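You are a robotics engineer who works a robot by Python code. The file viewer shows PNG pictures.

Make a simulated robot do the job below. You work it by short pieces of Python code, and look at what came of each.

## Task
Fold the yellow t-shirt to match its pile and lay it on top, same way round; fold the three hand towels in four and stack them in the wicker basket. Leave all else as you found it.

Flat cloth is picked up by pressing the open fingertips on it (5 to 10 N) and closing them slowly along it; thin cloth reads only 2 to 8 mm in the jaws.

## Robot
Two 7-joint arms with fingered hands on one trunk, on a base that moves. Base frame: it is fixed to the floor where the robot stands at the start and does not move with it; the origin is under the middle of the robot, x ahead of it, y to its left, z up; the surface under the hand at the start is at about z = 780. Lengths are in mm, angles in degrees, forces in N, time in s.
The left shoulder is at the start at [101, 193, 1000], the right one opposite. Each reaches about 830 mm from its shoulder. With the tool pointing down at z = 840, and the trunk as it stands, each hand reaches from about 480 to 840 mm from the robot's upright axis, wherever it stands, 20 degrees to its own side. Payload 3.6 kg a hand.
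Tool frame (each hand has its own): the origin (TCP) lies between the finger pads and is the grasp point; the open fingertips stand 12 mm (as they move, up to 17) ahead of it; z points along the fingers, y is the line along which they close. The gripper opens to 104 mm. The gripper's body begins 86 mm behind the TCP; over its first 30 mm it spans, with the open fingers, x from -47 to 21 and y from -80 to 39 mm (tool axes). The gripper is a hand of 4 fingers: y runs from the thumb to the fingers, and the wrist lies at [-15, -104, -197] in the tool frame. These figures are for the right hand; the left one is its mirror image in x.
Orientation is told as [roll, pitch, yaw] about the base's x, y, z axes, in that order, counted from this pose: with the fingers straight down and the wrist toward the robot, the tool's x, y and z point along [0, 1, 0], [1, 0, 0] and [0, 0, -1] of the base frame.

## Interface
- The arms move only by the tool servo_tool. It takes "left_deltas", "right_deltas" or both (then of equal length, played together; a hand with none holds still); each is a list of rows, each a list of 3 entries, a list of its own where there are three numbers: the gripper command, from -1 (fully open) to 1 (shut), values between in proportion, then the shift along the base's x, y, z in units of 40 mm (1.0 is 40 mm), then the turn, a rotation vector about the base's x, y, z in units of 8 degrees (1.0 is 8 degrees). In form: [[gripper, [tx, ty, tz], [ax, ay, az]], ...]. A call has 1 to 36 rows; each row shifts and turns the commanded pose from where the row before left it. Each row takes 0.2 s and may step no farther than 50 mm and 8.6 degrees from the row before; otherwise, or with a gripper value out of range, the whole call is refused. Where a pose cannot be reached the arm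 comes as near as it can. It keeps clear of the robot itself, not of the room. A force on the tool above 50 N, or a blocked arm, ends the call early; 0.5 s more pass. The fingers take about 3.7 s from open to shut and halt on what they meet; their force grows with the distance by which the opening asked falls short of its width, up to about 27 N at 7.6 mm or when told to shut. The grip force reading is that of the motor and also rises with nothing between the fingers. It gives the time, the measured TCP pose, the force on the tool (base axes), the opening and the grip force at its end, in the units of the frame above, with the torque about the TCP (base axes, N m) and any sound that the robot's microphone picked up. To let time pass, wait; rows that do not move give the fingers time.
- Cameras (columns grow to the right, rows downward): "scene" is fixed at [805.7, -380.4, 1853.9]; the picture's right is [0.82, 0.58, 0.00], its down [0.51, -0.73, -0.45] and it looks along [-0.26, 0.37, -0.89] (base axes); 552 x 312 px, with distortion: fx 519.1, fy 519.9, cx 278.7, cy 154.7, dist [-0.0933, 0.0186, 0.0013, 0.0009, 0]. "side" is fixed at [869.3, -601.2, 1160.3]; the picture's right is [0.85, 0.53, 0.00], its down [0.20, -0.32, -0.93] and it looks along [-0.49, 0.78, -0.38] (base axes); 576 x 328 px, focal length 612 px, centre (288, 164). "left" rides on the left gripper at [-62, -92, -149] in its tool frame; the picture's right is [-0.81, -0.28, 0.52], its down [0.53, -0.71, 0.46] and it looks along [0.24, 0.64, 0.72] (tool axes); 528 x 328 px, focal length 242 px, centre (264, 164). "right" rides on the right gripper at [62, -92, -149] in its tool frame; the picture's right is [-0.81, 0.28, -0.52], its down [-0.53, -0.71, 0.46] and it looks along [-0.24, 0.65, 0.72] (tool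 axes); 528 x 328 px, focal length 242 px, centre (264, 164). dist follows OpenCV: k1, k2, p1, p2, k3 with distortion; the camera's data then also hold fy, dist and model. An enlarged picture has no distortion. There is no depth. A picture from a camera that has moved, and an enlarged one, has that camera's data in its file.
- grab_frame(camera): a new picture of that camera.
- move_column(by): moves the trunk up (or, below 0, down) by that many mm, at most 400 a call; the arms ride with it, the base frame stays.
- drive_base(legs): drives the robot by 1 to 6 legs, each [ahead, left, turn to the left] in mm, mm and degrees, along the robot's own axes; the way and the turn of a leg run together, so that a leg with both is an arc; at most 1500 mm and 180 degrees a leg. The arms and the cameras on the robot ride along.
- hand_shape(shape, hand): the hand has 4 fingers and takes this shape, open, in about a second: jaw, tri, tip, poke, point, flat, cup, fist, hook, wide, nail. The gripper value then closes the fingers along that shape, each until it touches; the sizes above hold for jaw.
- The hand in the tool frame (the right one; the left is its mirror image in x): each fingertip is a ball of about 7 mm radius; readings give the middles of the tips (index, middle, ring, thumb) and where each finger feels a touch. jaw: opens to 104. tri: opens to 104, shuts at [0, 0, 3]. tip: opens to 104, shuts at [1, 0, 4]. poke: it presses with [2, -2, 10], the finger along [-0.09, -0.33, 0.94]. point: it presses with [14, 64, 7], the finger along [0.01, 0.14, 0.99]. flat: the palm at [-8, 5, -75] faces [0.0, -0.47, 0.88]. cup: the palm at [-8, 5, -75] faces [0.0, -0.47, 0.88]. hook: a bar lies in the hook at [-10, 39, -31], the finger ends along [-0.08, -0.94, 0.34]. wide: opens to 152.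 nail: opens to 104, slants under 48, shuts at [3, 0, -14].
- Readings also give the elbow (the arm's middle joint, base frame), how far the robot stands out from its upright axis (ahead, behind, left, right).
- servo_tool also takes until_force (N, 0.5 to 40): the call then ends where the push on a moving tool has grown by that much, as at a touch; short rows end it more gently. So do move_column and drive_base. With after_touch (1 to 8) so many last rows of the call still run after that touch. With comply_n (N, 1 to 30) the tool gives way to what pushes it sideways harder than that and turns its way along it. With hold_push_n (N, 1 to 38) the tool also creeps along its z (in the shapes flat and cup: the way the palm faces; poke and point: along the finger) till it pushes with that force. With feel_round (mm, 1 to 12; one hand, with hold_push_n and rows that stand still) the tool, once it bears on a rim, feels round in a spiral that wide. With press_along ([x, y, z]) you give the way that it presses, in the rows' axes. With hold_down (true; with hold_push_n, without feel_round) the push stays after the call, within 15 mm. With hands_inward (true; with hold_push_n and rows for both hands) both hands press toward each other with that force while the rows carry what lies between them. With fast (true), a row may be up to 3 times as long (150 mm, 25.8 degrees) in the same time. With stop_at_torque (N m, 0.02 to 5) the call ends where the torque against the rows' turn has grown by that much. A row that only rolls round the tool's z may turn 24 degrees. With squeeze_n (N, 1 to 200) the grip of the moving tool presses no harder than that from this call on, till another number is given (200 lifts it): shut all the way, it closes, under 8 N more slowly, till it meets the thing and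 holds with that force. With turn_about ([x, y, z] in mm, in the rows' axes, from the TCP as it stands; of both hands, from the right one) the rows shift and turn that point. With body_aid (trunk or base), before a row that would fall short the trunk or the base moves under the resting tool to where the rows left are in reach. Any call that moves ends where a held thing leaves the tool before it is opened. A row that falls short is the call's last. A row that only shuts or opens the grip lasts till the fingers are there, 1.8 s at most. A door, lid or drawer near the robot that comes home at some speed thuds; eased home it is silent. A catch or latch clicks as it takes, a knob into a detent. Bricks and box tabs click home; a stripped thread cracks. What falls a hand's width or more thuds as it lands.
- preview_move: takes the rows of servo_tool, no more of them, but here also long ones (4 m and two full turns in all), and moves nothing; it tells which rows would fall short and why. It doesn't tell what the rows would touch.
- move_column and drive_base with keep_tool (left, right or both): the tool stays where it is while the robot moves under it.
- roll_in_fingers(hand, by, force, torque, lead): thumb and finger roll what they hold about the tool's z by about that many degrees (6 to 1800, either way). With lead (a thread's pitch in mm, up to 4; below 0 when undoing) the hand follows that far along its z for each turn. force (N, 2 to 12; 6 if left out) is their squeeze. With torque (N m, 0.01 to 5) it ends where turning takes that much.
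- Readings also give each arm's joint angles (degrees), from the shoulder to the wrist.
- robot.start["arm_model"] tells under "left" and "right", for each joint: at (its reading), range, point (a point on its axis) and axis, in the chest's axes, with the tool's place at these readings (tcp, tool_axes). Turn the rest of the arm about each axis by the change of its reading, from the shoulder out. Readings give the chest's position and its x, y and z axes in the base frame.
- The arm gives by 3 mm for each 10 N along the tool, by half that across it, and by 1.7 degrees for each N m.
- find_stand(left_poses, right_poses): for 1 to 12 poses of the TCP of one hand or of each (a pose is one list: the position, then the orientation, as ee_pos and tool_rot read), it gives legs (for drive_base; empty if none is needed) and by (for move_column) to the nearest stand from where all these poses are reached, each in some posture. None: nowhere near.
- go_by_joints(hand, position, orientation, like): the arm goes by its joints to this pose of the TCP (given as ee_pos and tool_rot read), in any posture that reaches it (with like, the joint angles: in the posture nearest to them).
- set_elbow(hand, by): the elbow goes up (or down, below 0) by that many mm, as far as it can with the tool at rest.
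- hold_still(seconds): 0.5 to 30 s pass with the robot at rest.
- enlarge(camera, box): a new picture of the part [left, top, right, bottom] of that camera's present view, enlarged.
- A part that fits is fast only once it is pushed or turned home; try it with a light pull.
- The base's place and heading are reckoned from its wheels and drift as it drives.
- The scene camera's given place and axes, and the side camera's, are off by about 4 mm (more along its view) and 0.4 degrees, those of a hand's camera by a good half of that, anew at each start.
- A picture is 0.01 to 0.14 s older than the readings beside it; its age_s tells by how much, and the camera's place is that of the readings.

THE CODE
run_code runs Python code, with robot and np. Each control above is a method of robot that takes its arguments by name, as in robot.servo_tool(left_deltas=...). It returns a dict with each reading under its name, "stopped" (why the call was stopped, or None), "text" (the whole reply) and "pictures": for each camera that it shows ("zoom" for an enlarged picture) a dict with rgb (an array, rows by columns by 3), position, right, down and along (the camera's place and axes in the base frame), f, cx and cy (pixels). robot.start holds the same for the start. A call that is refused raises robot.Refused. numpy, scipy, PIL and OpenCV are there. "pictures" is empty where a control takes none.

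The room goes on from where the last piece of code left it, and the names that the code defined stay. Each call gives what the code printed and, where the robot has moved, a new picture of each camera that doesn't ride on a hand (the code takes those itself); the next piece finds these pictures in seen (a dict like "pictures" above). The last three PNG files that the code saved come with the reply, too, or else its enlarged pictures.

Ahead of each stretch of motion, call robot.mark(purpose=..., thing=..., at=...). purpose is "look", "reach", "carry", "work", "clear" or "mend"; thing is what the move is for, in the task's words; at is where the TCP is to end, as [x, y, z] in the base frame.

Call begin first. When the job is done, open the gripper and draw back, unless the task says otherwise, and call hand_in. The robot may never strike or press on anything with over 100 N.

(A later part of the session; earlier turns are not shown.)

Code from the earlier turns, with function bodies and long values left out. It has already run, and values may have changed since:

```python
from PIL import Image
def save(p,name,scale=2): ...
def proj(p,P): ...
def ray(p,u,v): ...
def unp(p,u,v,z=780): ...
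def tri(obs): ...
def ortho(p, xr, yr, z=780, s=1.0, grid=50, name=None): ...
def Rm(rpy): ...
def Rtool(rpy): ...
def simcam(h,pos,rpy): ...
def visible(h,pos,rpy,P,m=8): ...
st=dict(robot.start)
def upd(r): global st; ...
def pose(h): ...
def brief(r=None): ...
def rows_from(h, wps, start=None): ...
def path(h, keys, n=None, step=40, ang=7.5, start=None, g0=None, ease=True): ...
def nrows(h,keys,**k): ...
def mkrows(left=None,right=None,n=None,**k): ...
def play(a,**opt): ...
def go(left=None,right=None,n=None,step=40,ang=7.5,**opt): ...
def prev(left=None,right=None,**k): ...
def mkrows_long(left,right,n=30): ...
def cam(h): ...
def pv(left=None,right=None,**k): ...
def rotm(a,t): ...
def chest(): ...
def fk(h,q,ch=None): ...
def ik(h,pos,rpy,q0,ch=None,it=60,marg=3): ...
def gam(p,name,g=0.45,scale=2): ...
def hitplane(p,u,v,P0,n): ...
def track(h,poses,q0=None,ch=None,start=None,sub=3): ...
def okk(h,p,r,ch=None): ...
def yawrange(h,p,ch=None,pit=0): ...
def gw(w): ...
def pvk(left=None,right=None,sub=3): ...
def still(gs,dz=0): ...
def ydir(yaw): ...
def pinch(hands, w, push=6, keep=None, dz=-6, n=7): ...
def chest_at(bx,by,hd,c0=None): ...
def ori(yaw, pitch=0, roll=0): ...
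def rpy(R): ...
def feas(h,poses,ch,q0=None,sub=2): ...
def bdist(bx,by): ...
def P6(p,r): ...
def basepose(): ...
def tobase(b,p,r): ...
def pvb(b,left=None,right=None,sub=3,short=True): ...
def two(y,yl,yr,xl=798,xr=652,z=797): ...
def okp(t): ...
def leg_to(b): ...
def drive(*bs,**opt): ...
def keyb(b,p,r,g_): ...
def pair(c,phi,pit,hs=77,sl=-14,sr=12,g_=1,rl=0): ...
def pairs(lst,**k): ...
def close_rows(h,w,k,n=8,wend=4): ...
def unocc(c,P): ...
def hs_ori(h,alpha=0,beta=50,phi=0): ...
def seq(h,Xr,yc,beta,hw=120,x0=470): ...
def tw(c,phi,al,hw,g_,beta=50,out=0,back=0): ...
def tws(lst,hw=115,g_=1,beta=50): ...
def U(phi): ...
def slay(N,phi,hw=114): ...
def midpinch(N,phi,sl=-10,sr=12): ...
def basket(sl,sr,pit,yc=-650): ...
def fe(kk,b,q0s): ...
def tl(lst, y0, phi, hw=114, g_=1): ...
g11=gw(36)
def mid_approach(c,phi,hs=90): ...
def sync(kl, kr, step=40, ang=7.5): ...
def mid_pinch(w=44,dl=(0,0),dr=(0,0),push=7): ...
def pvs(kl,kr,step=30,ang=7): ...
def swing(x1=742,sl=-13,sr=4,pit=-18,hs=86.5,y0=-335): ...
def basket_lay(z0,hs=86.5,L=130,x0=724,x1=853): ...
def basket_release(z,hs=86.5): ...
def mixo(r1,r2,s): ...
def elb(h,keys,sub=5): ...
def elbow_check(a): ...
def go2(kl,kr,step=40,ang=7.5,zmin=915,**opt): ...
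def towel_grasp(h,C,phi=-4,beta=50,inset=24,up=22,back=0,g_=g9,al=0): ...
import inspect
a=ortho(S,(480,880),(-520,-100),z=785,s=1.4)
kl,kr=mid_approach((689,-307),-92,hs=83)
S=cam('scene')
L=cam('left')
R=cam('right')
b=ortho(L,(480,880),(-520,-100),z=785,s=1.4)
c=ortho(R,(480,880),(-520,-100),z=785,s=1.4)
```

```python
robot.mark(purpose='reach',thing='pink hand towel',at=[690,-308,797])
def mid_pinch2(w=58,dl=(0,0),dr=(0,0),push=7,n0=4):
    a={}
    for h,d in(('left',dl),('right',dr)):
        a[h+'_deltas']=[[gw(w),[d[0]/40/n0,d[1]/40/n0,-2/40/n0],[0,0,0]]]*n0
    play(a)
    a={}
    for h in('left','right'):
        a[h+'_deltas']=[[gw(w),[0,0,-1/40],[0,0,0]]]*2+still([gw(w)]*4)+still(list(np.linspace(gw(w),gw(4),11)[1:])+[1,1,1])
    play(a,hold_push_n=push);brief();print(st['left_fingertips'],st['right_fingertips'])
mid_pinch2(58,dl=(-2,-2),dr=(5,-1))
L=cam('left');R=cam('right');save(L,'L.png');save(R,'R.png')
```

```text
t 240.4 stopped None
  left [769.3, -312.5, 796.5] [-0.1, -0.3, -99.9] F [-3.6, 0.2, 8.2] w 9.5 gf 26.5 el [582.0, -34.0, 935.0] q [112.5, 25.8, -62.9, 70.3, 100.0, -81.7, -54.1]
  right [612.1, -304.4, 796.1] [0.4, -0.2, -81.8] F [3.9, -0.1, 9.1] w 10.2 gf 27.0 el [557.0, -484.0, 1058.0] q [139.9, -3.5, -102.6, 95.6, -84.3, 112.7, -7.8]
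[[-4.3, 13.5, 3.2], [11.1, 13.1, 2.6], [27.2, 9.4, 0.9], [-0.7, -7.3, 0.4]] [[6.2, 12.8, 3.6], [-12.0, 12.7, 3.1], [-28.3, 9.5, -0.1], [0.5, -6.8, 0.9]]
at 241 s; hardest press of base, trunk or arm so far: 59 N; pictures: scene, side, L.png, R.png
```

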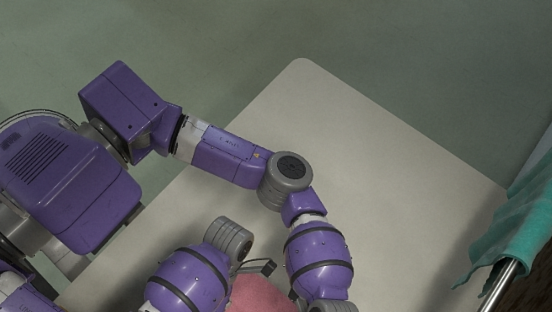

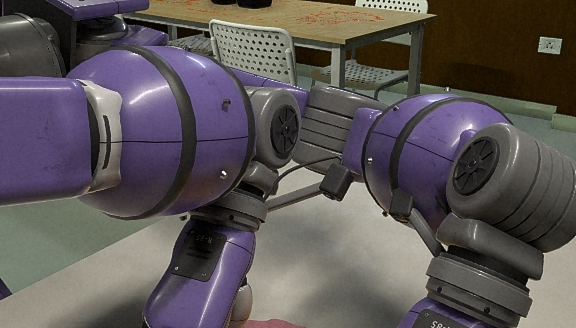

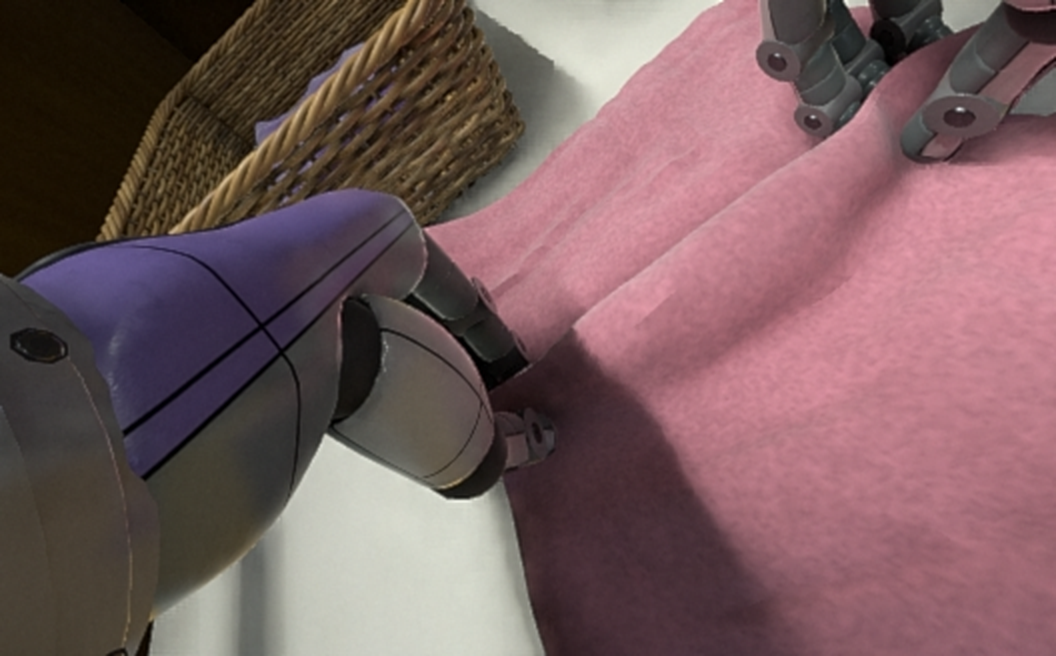

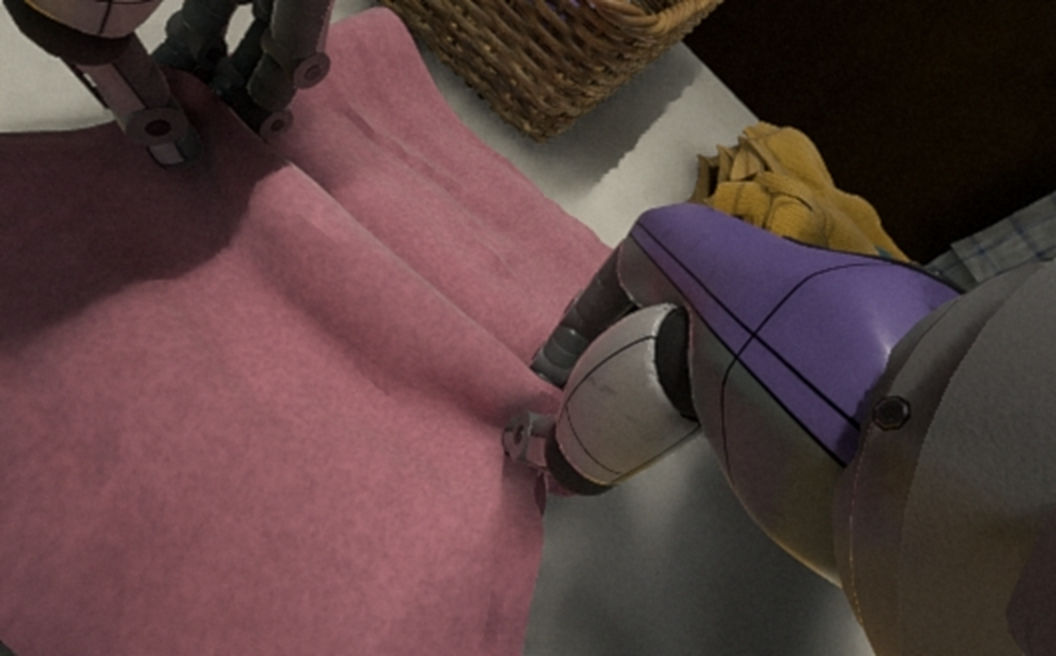

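```python
robot.mark(purpose='work',thing='pink hand towel',at=[692,-320,865])
HS=79.5
r=go2(*pairs([((691,-309,820),-92.5,0),((692,-320,865),-91,-3)],hs=HS,sl=-8,sr=10),step=14)
L=cam('left');R=cam('right');save(L,'L.png');save(R,'R.png')
```

```text
6 rows; every row is in reach ; lowest elbow, q5 margin {'left': (941, array([583., -35., 941.]), 61), 'right': (1064, array([ 555., -485., 1064.]), 81)}
t 242.4 stopped None
  left [771.5, -320.8, 860.5] [-0.1, -2.5, -99.4] F [-3.7, -0.2, 0.0] w 8.1 gf 26.9 el [589.0, -42.0, 963.0] q [117.9, 24.3, -59.9, 68.5, 102.6, -85.8, -50.7]
  right [612.1, -318.9, 861.4] [-0.2, -3.0, -81.0] F [3.0, -0.1, -0.5] w 5.1 gf 26.7 el [541.0, -489.0, 1113.0] q [150.4, -2.4, -101.9, 96.0, -76.2, 115.1, -12.2]
at 243 s; hardest press of base, trunk or arm so far: 59 N; pictures: scene, side, L.png, R.png
```

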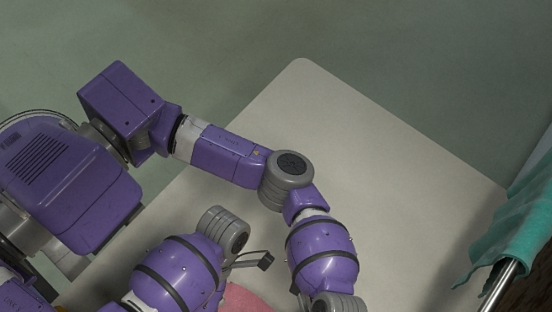

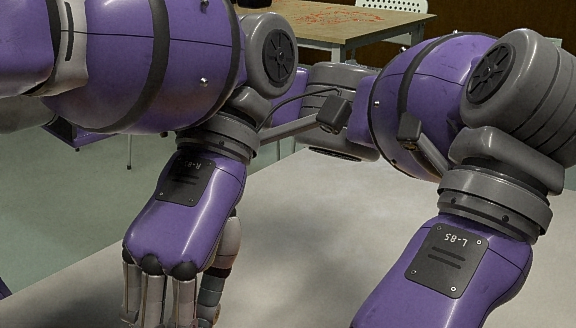

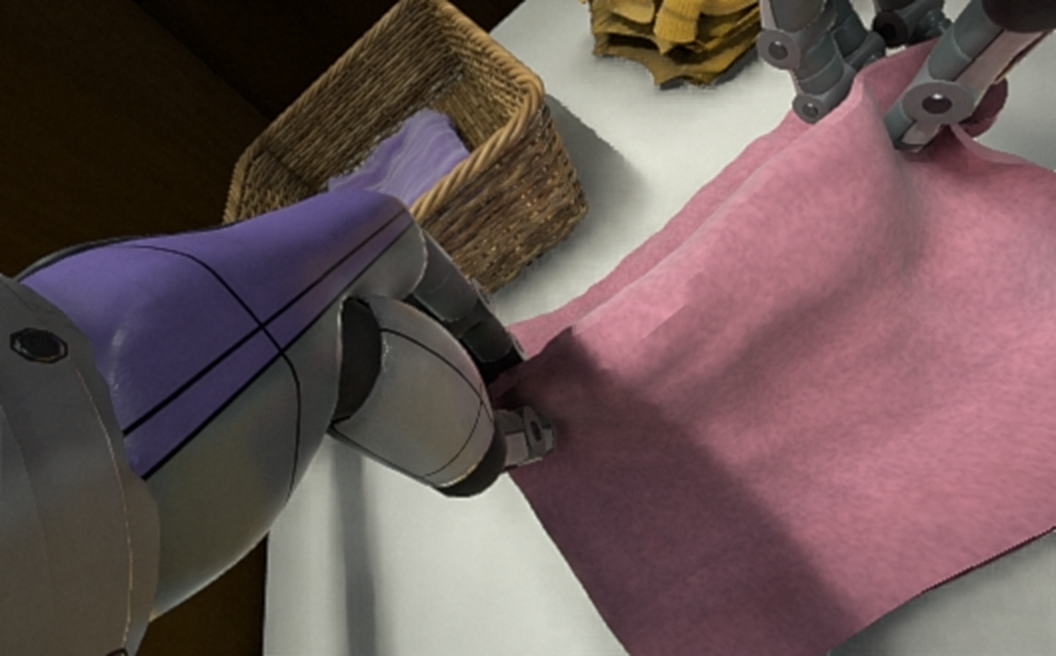

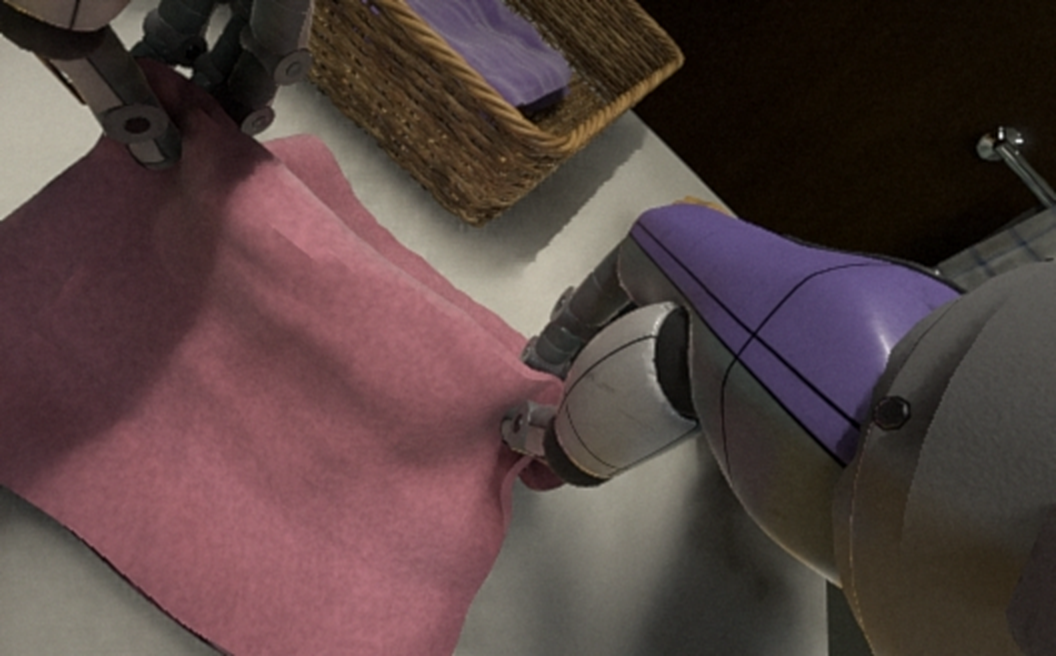

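```python
robot.mark(purpose='carry',thing='pink hand towel',at=[748,-652,1000])
HS=77.5
kl,kr=swing(hs=HS)
for k in kl+kr:print(np.round(k[0]),np.round(k[1]))
r=go2(kl,kr,step=24,ang=6)
D=cam('side');L=cam('left');R=cam('right');save(L,'L.png');save(R,'R.png')
```

```text
[ 799. -324.  915.] [  0.  -4. -91.]
[ 805. -306.  965.] [ -0.  -8. -67.]
[ 778. -330. 1032.] [  0. -16. -39.]
[ 756. -483. 1040.] [  0. -18. -21.]
[ 753. -575. 1000.] [  0. -18. -17.]
[ 645. -346.  915.] [  0.  -4. -70.]
[ 679. -394.  965.] [  0.  -8. -41.]
[ 712. -470. 1032.] [  0. -16. -13.]
[ 734. -637. 1040.] [  0. -18.  -2.]
[ 743. -729. 1000.] [  0. -18.   0.]
25 rows; every row is in reach ; lowest elbow, q5 margin {'left': (976, array([592., -49., 976.]), 61), 'right': (1054, array([ 318., -802., 1054.]), 55)}
t 248.0 stopped None
  left [755.1, -574.5, 1000.3] [-0.1, -18.1, -16.8] F [-0.3, -0.8, -0.9] w 6.8 gf 27.6 el [561.0, -233.0, 1101.0] q [147.0, -10.9, -83.8, 67.6, 54.9, -79.1, 70.7]
  right [742.3, -729.2, 999.7] [-0.5, -17.9, 0.1] F [-0.6, 0.0, -0.4] w 2.1 gf 26.9 el [328.0, -803.0, 1030.0] q [139.6, 74.2, -75.4, 97.5, -101.2, 63.1, -160.2]
at 249 s; hardest press of base, trunk or arm so far: 59 N; pictures: scene, side, L.png, R.png
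```

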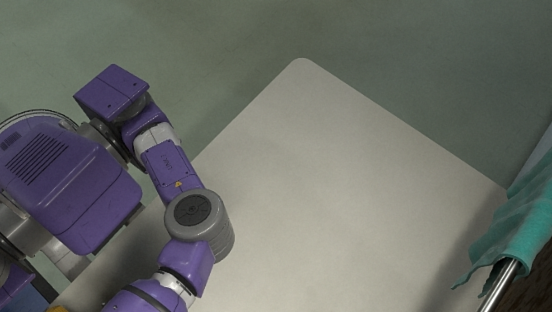

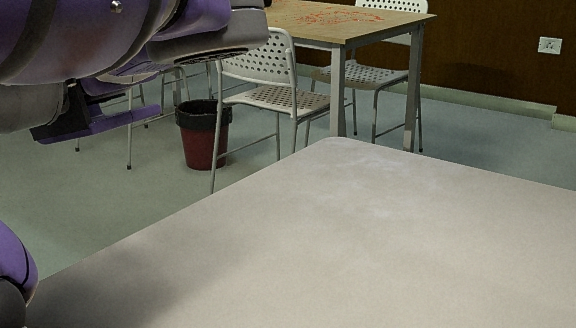

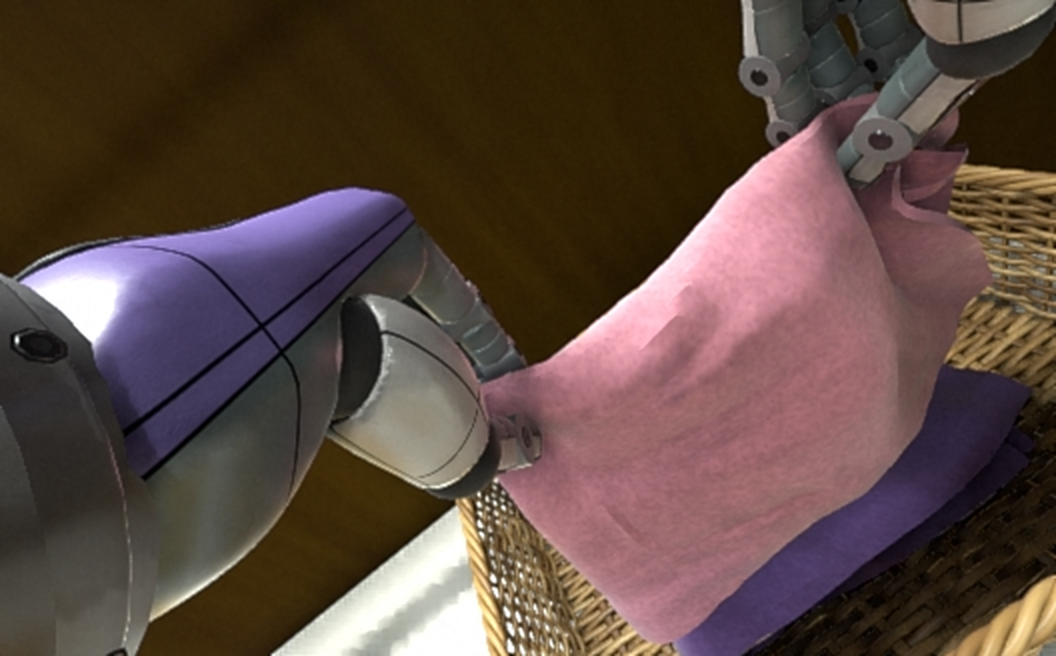

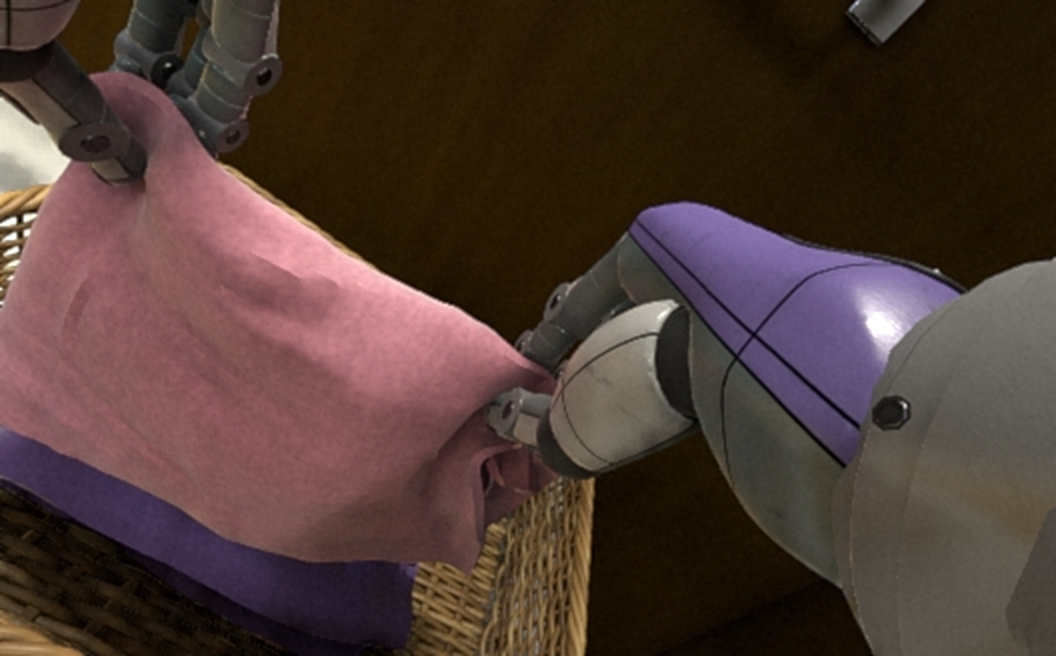

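```python
z1=robot.enlarge(camera='left',box=[380,20,528,220])['pictures']['zoom']
z2=robot.enlarge(camera='right',box=[190,160,330,310])['pictures']['zoom']
save(z1,'z1.png',1);save(z2,'z2.png',1)
print(z1['rgb'].shape,z2['rgb'].shape)
print(tri([(L,655/2,643/2),(R,0,430/2)]))
print(tri([(L,990/2,275/2),(R,472/2,570/2)]))
print(tri([(L,1031/2,393/2),(R,417/2,567/2)]))
for uv in [(655,643),(735,590),(850,500),(925,420),(945,350),(990,275)]:
    print(uv,hitplane(L,uv[0]/2,uv[1]/2,(735,-650,900),(1,-0.07,0)).round())
```

```text
(328, 528, 3) (328, 528, 3)
(array([ 783.3, -521.1,  761.2]), [5.3376808557662585, 5.337680855766107])
(array([ 736. , -765.9,  905.4]), [1.098220383790563, 1.0982203837904023])
(array([ 700.6, -721.7,  921.5]), [17.042385484003724, 17.042385484003805])
(655, 643) [ 743. -539.  851.]
(735, 590) [ 739. -587.  844.]
(850, 500) [ 734. -660.  845.]
(925, 420) [ 731. -710.  860.]
(945, 350) [ 730. -728.  895.]
(990, 275) [ 728. -756.  917.]
at 250 s; hardest press of base, trunk or arm so far: 59 N; pictures: z1.png, z2.png
```

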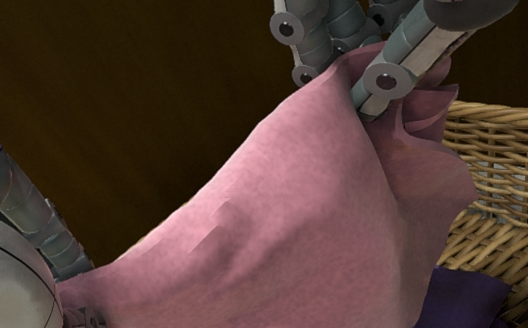

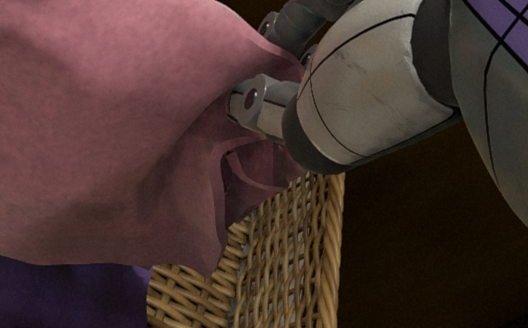

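```python
robot.mark(purpose='carry',thing='pink hand towel',at=[853,-664,832])
kl,kr=basket_lay(808,hs=HS,L=128)
for k in kl+kr:print(np.round(k[0]),np.round(k[1]))
r=go2(kl,kr,step=15)
L=cam('left');R=cam('right');save(L,'L.png');save(R,'R.png')
b=ortho(L,(650,950),(-880,-460),z=820,s=1.6);c=ortho(R,(650,950),(-880,-460),z=820,s=1.6)
Image.fromarray(np.hstack([b,c])).save('o.png')
```

```text
[ 729. -578.  944.] [  0. -18. -17.]
[ 757. -580.  928.] [  0. -18. -17.]
[ 808. -583.  879.] [ -0. -16. -17.]
[ 858. -587.  832.] [ -0. -14. -17.]
[ 719. -732.  944.] [  0. -18.   0.]
[ 747. -734.  928.] [  0. -18.   0.]
[ 797. -738.  879.] [  0. -16.   0.]
[ 848. -741.  832.] [  0. -14.   0.]
17 rows; left hand would fall short: row 17 (row 17: the arm would meet the robot's body; short by 14.0 mm and 0.0 degrees; the last pose is in reach with the trunk moved by -100.0 mm; with body_aid the robot looks for a place from which the rows are in reach) ; lowest elbow, q5 margin {'left': (998, array([ 550., -288.,  998.]), 99), 'right': (990, array([ 409., -770.,  990.]), 58)}
NOT MOVED
at 250 s; hardest press of base, trunk or arm so far: 59 N; pictures: scene, side, L.png, R.png, o.png
```

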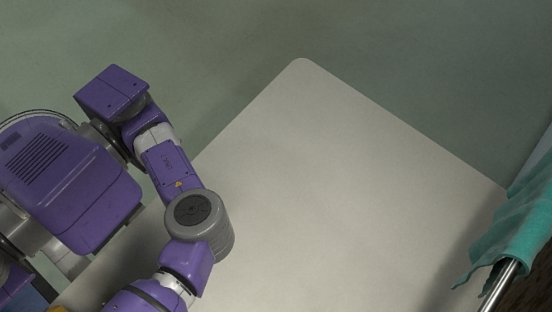

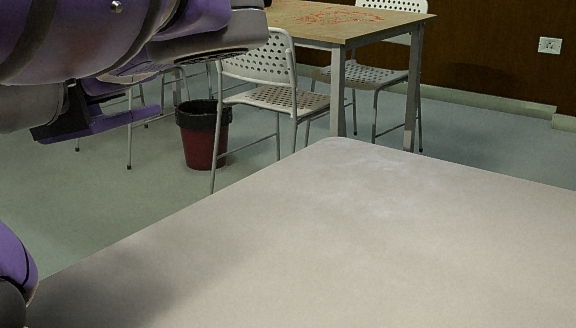

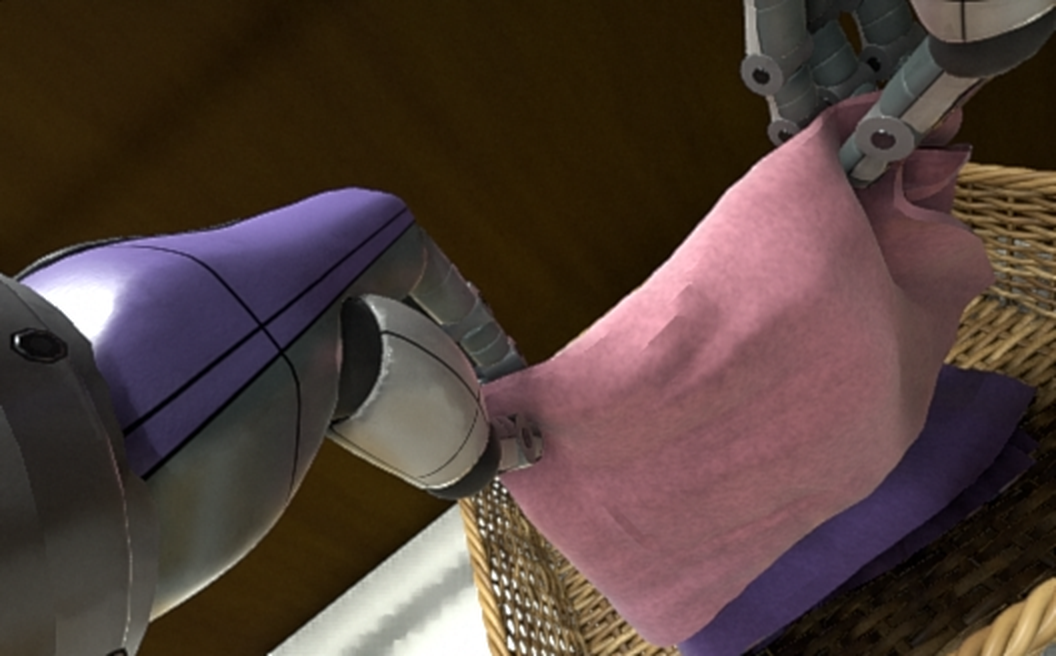

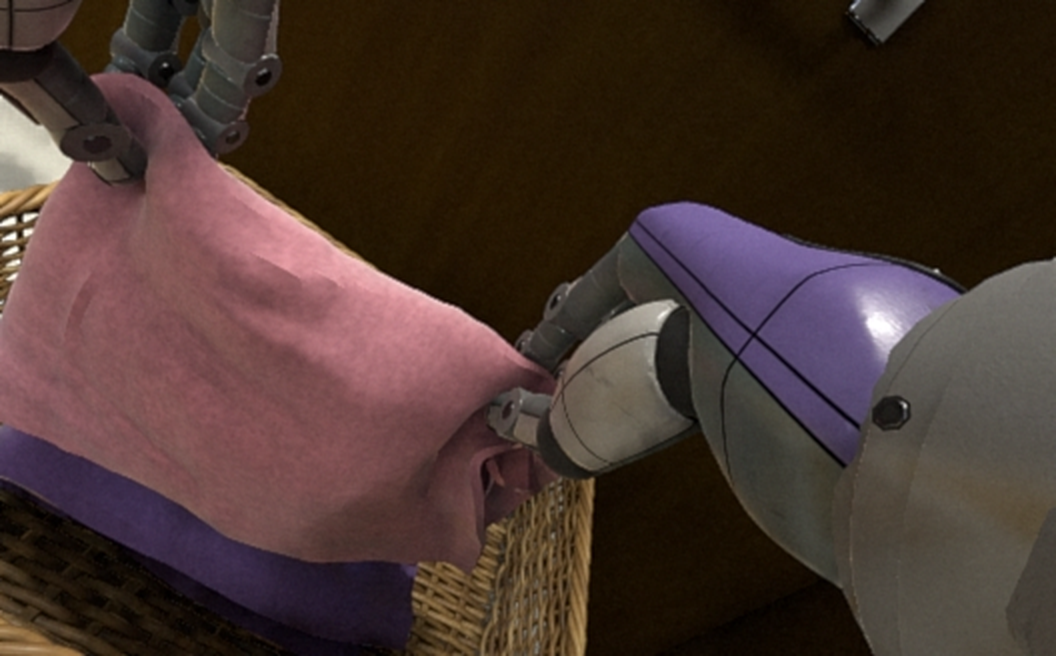

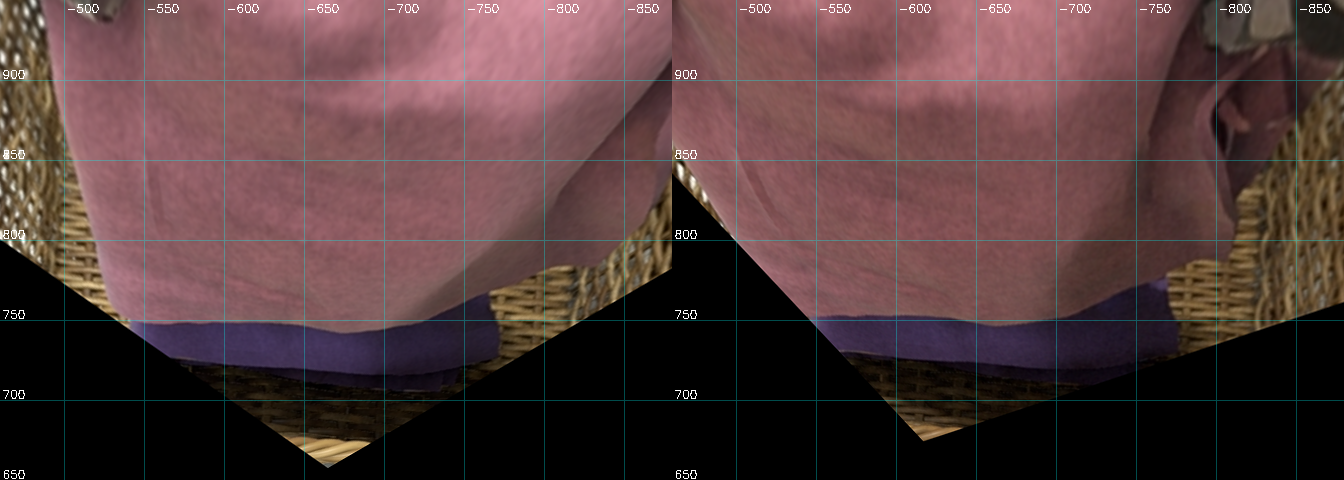

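```python
def basket_lay2(z0,hs,L=130,x0=724,x1=853,y0=-655,sl=-13,sr=4,p1=-14):
    def c(x,z): return (x,y0-(x-724)*0.07,z)
    return pairs([(c(x0,z0+L+8),-4,-18),(c(x0+28,z0+L-8),-4,-18),(c((x0+28+x1)/2,z0+(L+14)/2),-4,(p1-18)/2),(c(x1,z0+24),-4,p1)],hs=hs,sl=sl,sr=sr)
def pv2(kl,kr,step=15,ang=7.5):
    a=sync(kl,kr,step,ang);t=robot.preview_move(**a)['text'];return ' | '.join(l for l in t.split('\n') if 'fingertips' not in l)[:220],elbow_check(a)
for kw in [dict(y0=-649),dict(sl=-16,y0=-650),dict(sl=-10,y0=-650),dict(sr=8,y0=-650),dict(p1=-18,y0=-650),dict(p1=-20,y0=-650,sl=-15)]:
    print(kw,pv2(*basket_lay2(808,HS,L=128,**kw)))
```

```text
{'y0': -649} ("left hand would fall short: row 17 (row 17: the arm would meet the robot's body; short by 6.0 mm and 0.0 degrees; the last pose is in reach with the trunk moved by -50.0 mm; with body_aid the robot looks for a place from", {'left': (1002, array([ 550., -288., 1002.]), 99), 'right': (991, array([ 409., -770.,  991.]), 57)})
{'sl': -16, 'y0': -650} ('every row is in reach', {'left': (1001, array([ 555., -281., 1001.]), 99), 'right': (991, array([ 409., -770.,  991.]), 57)})
{'sl': -10, 'y0': -650} ("left hand would fall short: row 16, 17 (row 16: the arm would meet the robot's body; short by 4.0 mm and 0.0 degrees; the last pose is in reach with the trunk moved by -100.0 mm; with body_aid the robot looks for a place", {'left': (998, array([ 550., -288.,  998.]), 99), 'right': (991, array([ 409., -770.,  991.]), 57)})
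{'sr': 8, 'y0': -650} ("left hand would fall short: row 17 (row 17: the arm would meet the robot's body; short by 7.0 mm and 0.0 degrees; the last pose is in reach with the trunk moved by -50.0 mm; with body_aid the robot looks for a place from", {'left': (999, array([ 550., -288.,  999.]), 99), 'right': (996, array([ 389., -781.,  996.]), 63)})
{'p1': -18, 'y0': -650} ('every row is in reach', {'left': (1000, array([ 560., -273., 1000.]), 99), 'right': (987, array([ 399., -776.,  987.]), 55)})
{'p1': -20, 'y0': -650, 'sl': -15} ('every row is in reach', {'left': (999, array([ 566., -261.,  999.]), 99), 'right': (985, array([ 394., -779.,  985.]), 54)})
at 250 s; hardest press of base, trunk or arm so far: 59 N; pictures: scene, side
```

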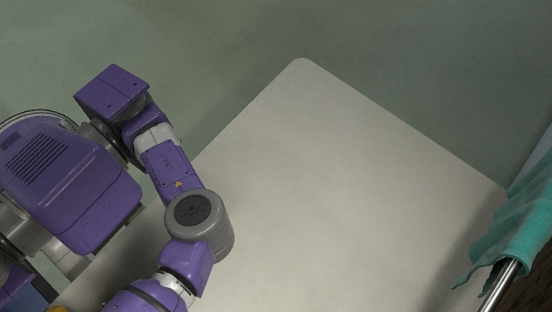

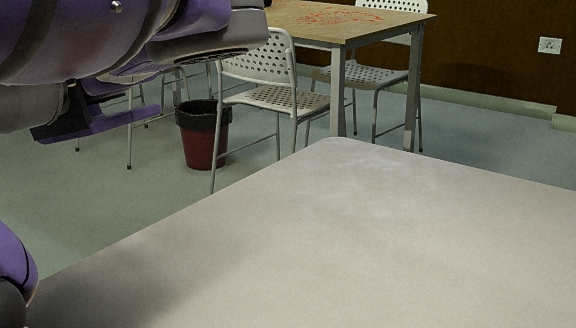

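```python
robot.mark(purpose='carry',thing='pink hand towel',at=[853,-660,832])
kl,kr=basket_lay2(808,HS,L=128,p1=-18,y0=-651,sl=-14)
r=go2(kl,kr,step=15)
L=cam('left');R=cam('right');save(L,'L.png');save(R,'R.png')
b=ortho(L,(650,950),(-880,-460),z=820,s=1.6);c=ortho(R,(650,950),(-880,-460),z=820,s=1.6)
Image.fromarray(np.hstack([b,c])).save('o.png')
```

```text
17 rows; every row is in reach ; lowest elbow, q5 margin {'left': (1000, array([ 560., -272., 1000.]), 99), 'right': (987, array([ 399., -776.,  987.]), 55)}
t 253.8 stopped None
  left [857.0, -583.0, 833.5] [0.2, -17.8, -17.7] F [-1.0, -0.9, 1.6] w 6.0 gf 27.1 el [559.0, -274.0, 997.0] q [127.5, -18.9, -92.3, 39.8, 44.7, -54.9, 62.9]
  right [846.9, -737.2, 833.9] [0.2, -18.0, -0.1] F [-2.3, 0.7, 2.3] w 2.1 gf 27.0 el [399.0, -776.0, 987.0] q [122.9, 61.0, -84.5, 77.2, -106.7, 36.9, -162.4]
at 254 s; hardest press of base, trunk or arm so far: 59 N; pictures: scene, side, L.png, R.png, o.png
```

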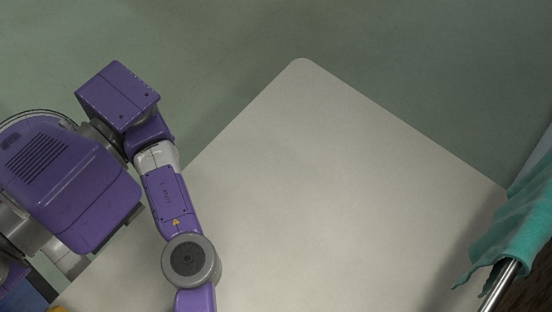

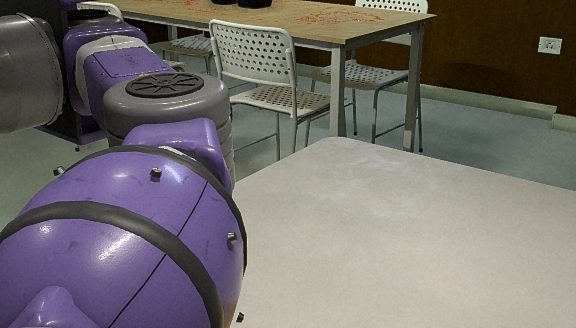

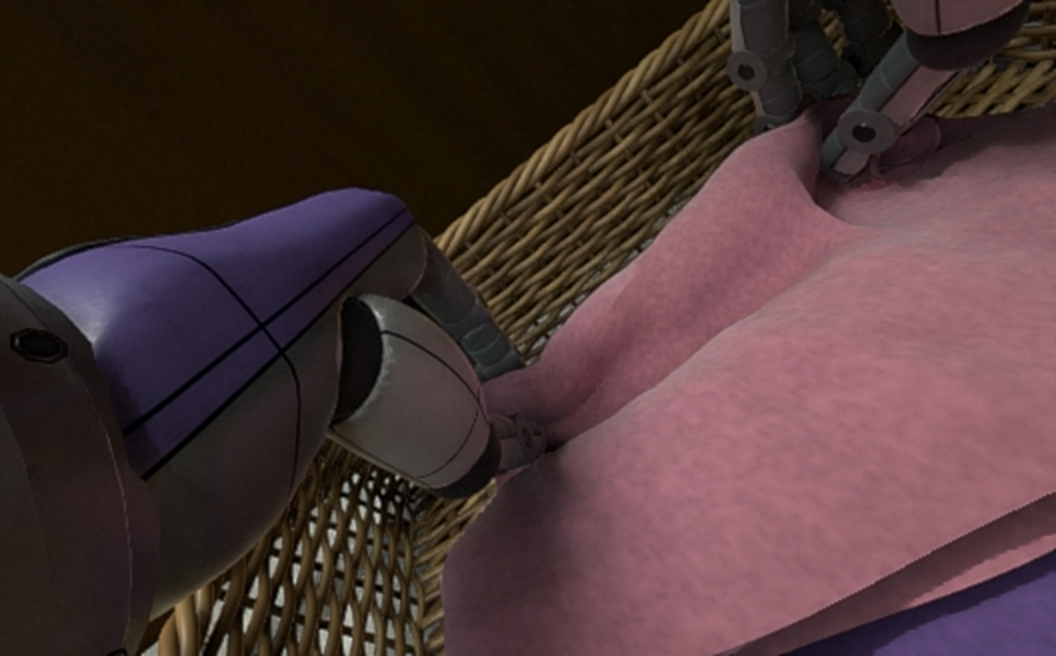

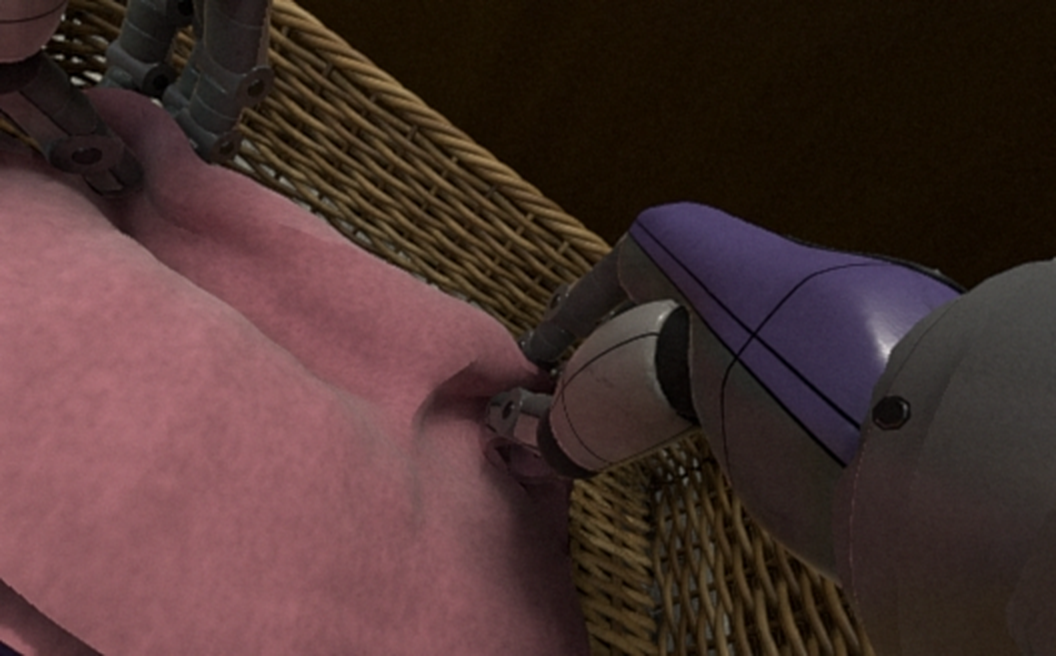

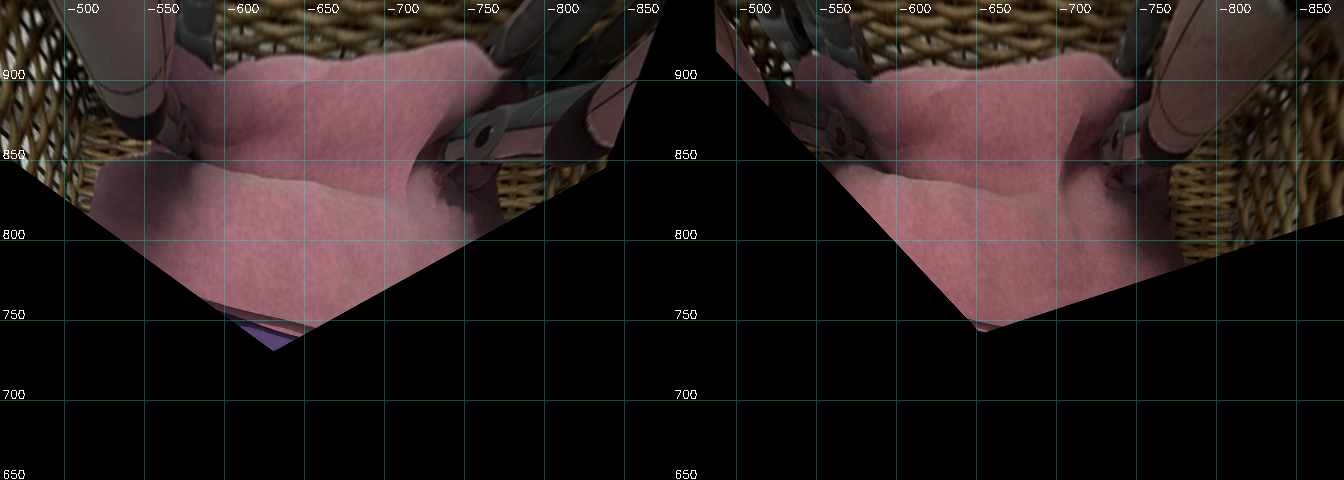

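```python
def basket_release2(z,hs,dx=9,pit=-19,sl=-15,sr=4):
    p=(pose('left')[0]+pose('right')[0])/2
    k1=pairs([((p[0]+dx,p[1],p[2]+6),-4,pit)],hs=hs,sl=sl,sr=sr)
    k2=pairs([((p[0]+dx,p[1],p[2]+12),-4,pit)],hs=hs,sl=sl,sr=sr,g_=gw(26))
    a=mkrows(k1[0],k1[1],2)
    a2={}
    for h in('left','right'):
        a2[h+'_deltas']=a[h+'_deltas']+[[gw(26),[0,0,1.5/40],[0,0,0]]]*4
    t=robot.preview_move(**a2)['text'];print(t[:200])
    if not okp(t):return
    play(a2);brief()
    robot.mark(purpose='clear',thing='pink hand towel',at=[735,-650,z])
    kl,kr=pairs([((p[0]+dx-8,p[1],p[2]+60),-4,-16),((735,-650,z),-4,-4,dict(hs=86))],hs=hs+3,sl=-15,sr=3,g_=gw(36))
    return go2(kl,kr,step=30)
robot.mark(purpose='carry',thing='pink hand towel',at=[861,-660,845])
r=basket_release2(965,HS)
L=cam('left');R=cam('right');save(L,'L.png');save(R,'R.png')
b=ortho(L,(650,950),(-880,-460),z=825,s=1.8);c=ortho(R,(650,950),(-880,-460),z=825,s=1.8)
Image.fromarray(np.hstack([b,c])).save('o.png')
```

```text
every row is in reach
left fingertips at the last pose, as now bent (base frame): [[879.0, -588.0, 844.0], [884.0, -576.0, 845.0], [885.0, -559.0, 846.0], [864.0, -577.0, 841.0]]
right fingertips at t
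t 256.1 stopped None
  left [867.4, -583.1, 844.4] [-0.3, -19.3, -19.0] F [-0.5, -0.6, -0.5] w 29.1 gf 12.4 el [560.0, -272.0, 1000.0] q [128.0, -18.5, -91.4, 38.6, 44.8, -52.3, 60.7]
  right [855.8, -737.5, 844.0] [0.1, -18.7, -0.1] F [-1.3, -0.2, -0.1] w 27.9 gf 15.9 el [405.0, -773.0, 990.0] q [123.6, 59.7, -83.8, 75.3, -106.1, 37.3, -163.6]
7 rows; every row is in reach ; lowest elbow, q5 margin {'left': (1016, array([ 558., -275., 1016.]), 99), 'right': (1001, array([ 407., -771., 1001.]), 60)}
t 258.4 stopped None
  left [741.2, -562.8, 965.1] [0.2, -4.2, -19.1] F [0.2, -0.3, 0.2] w 33.9 gf 0.1 el [560.0, -236.0, 1098.0] q [146.5, -11.5, -84.9, 61.4, 69.4, -79.6, 61.8]
  right [729.1, -736.0, 964.2] [-0.2, -4.3, -0.9] F [-0.8, -0.5, -0.3] w 35.6 gf 0.0 el [347.0, -796.0, 1040.0] q [143.9, 70.2, -82.4, 90.8, -95.9, 72.9, -163.3]
at 258 s; hardest press of base, trunk or arm so far: 59 N; pictures: scene, side, L.png, R.png, o.png
```

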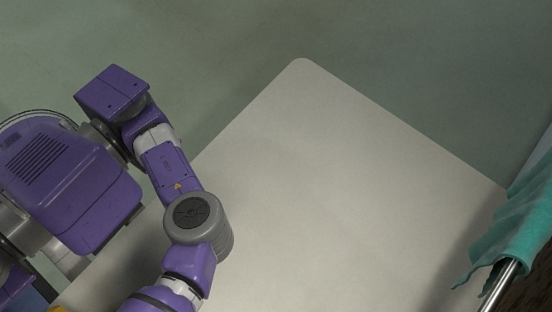

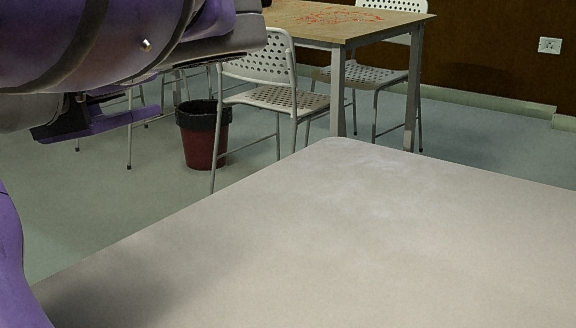

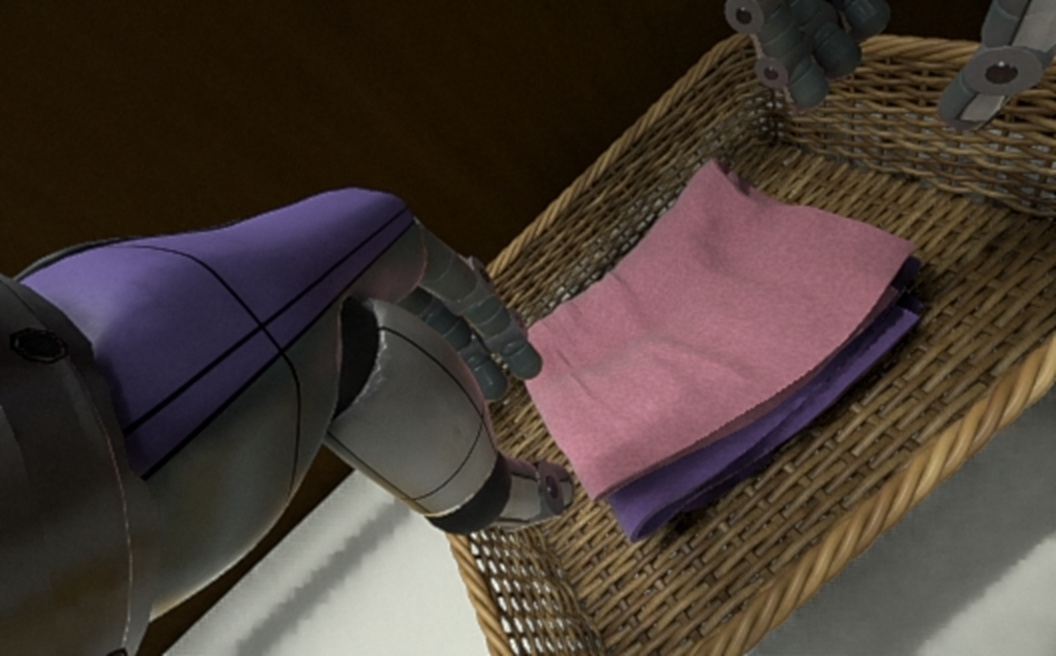

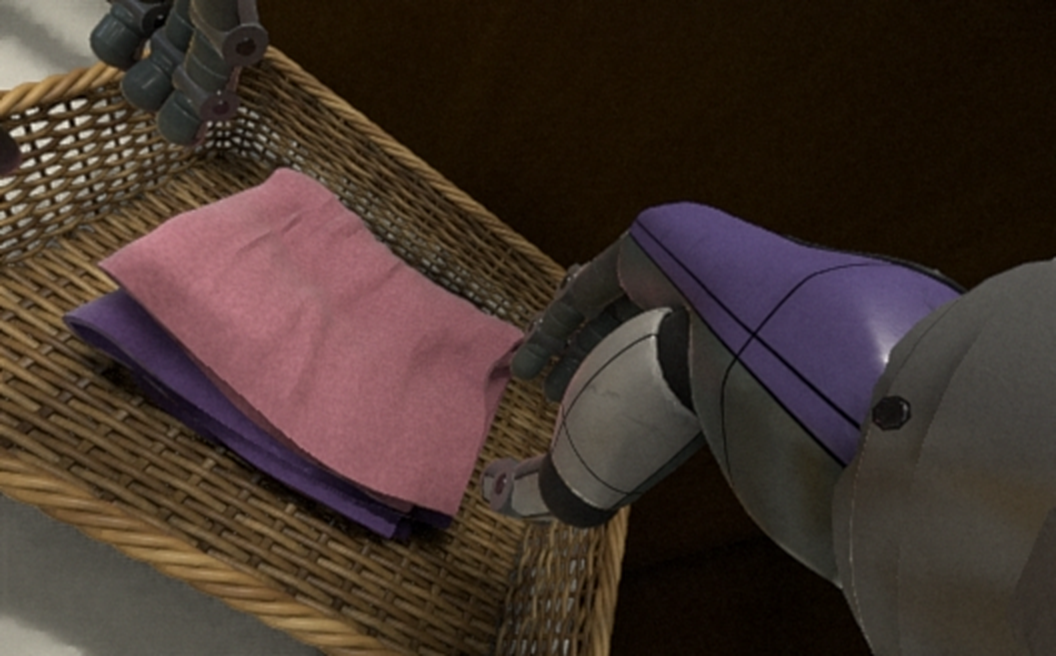

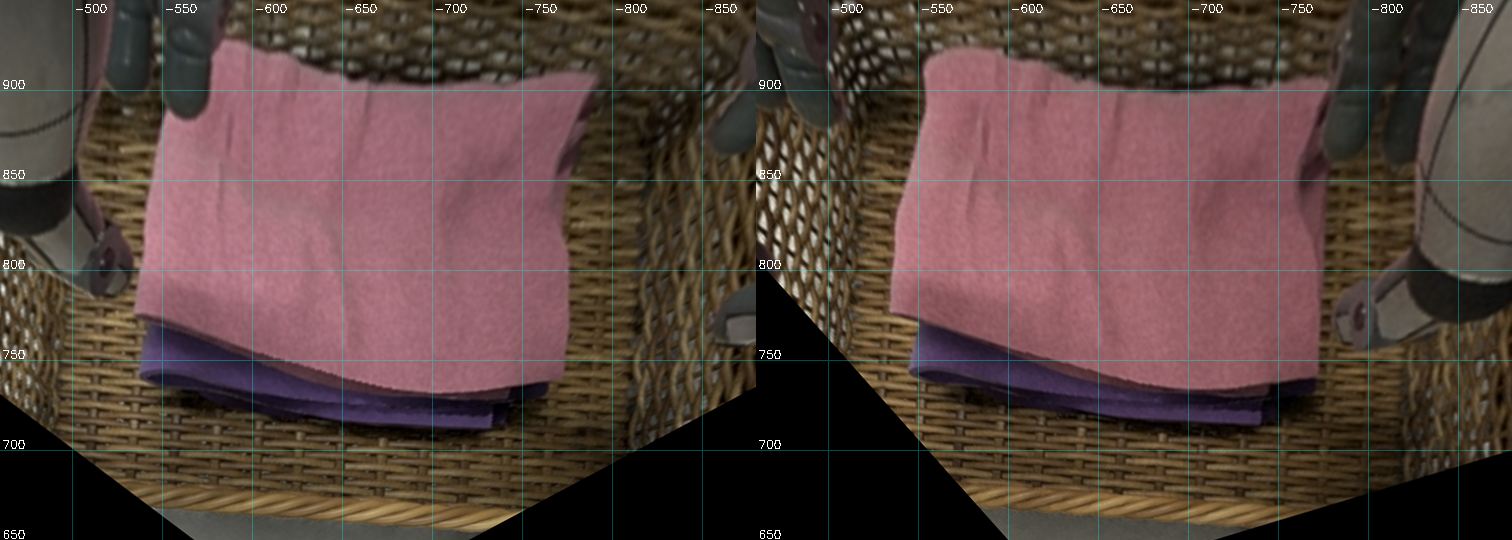

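```python
for n,a,b in [('NL',(594,498),(100,263)),('NR',(915,245),(455,517)),('FR',(713,160),(524,333)),('purple NL',(635,541),(65,318)),('purple NR',(920,316),(392,538))]:
    X,e=tri([(L,a[0]/2,a[1]/2),(R,b[0]/2,b[1]/2)]);print(n,X.round(),np.round(e,1))
print(basepose())
print(st['text'])
S=cam('scene');zz=robot.enlarge(camera='scene',box=[420,130,552,312])['pictures']['zoom'];save(zz,'z1.png',2)
```

```text
NL [ 774. -537.  830.] [0.7 0.7]
NR [ 741. -772.  825.] [0.4 0.4]
FR [ 868. -763.  863.] [0.1 0.1]
purple NL [ 752. -535.  800.] [1.6 1.6]
purple NR [ 723. -748.  796.] [1. 1.]
[ 167.9 -302.1   -5.8]
clock: 258.4
left_ee_pos: [741.2, -562.8, 965.1]
left_tool_rot: [0.2, -4.2, -19.1]
left_force: [0.2, -0.3, 0.2]
left_wrist_torque: [0.05, 0.01, 0.0]
left_grip_width: 33.9
left_grip_force: 0.1
left_shape: jaw
left_fingertips: [[-6.0, 25.4, 3.8], [11.2, 25.2, 3.6], [27.2, 26.0, 0.6], [0.5, -25.9, 2.3]]
left_joint angles: [146.5, -11.5, -84.9, 61.4, 69.4, -79.6, 61.8]
left_elbow: [560.0, -236.0, 1098.0]
right_ee_pos: [729.1, -736.0, 964.2]
right_tool_rot: [-0.2, -4.3, -0.9]
right_force: [-0.8, -0.5, -0.3]
right_wrist_torque: [0.07, -0.12, 0.03]
right_grip_width: 35.6
right_grip_force: 0.0
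right_shape: jaw
right_fingertips: [[6.2, 25.4, 3.8], [-10.8, 25.2, 4.4], [-27.3, 24.4, 0.0], [0.6, -25.6, 3.8]]
right_joint angles: [143.9, 70.2, -82.4, 90.8, -95.9, 72.9, -163.3]
right_elbow: [347.0, -796.0, 1040.0]
left joints allow a turn about the tool's z of: [70.0, -20.0]
right joints allow a turn about the tool's z of: [140.0, 0.0]
trunk travel left (down, up): [-227.0, 309.0]
robot x, y, heading: [167.9, -302.1, -5.8]
stands out: [660.0, 290.0, 260.0, 540.0]
chest position: [253.0, -307.8, 1012.5]
chest axes: [[0.7848, -0.0781, -0.6148], [0.0991, 0.9951, 0.0], [0.6118, -0.0609, 0.7887]]
hardest press of base, trunk or arm so far: 59 N
stops so far: 2
at 258 s; hardest press of base, trunk or arm so far: 59 N; pictures: z1.png
```

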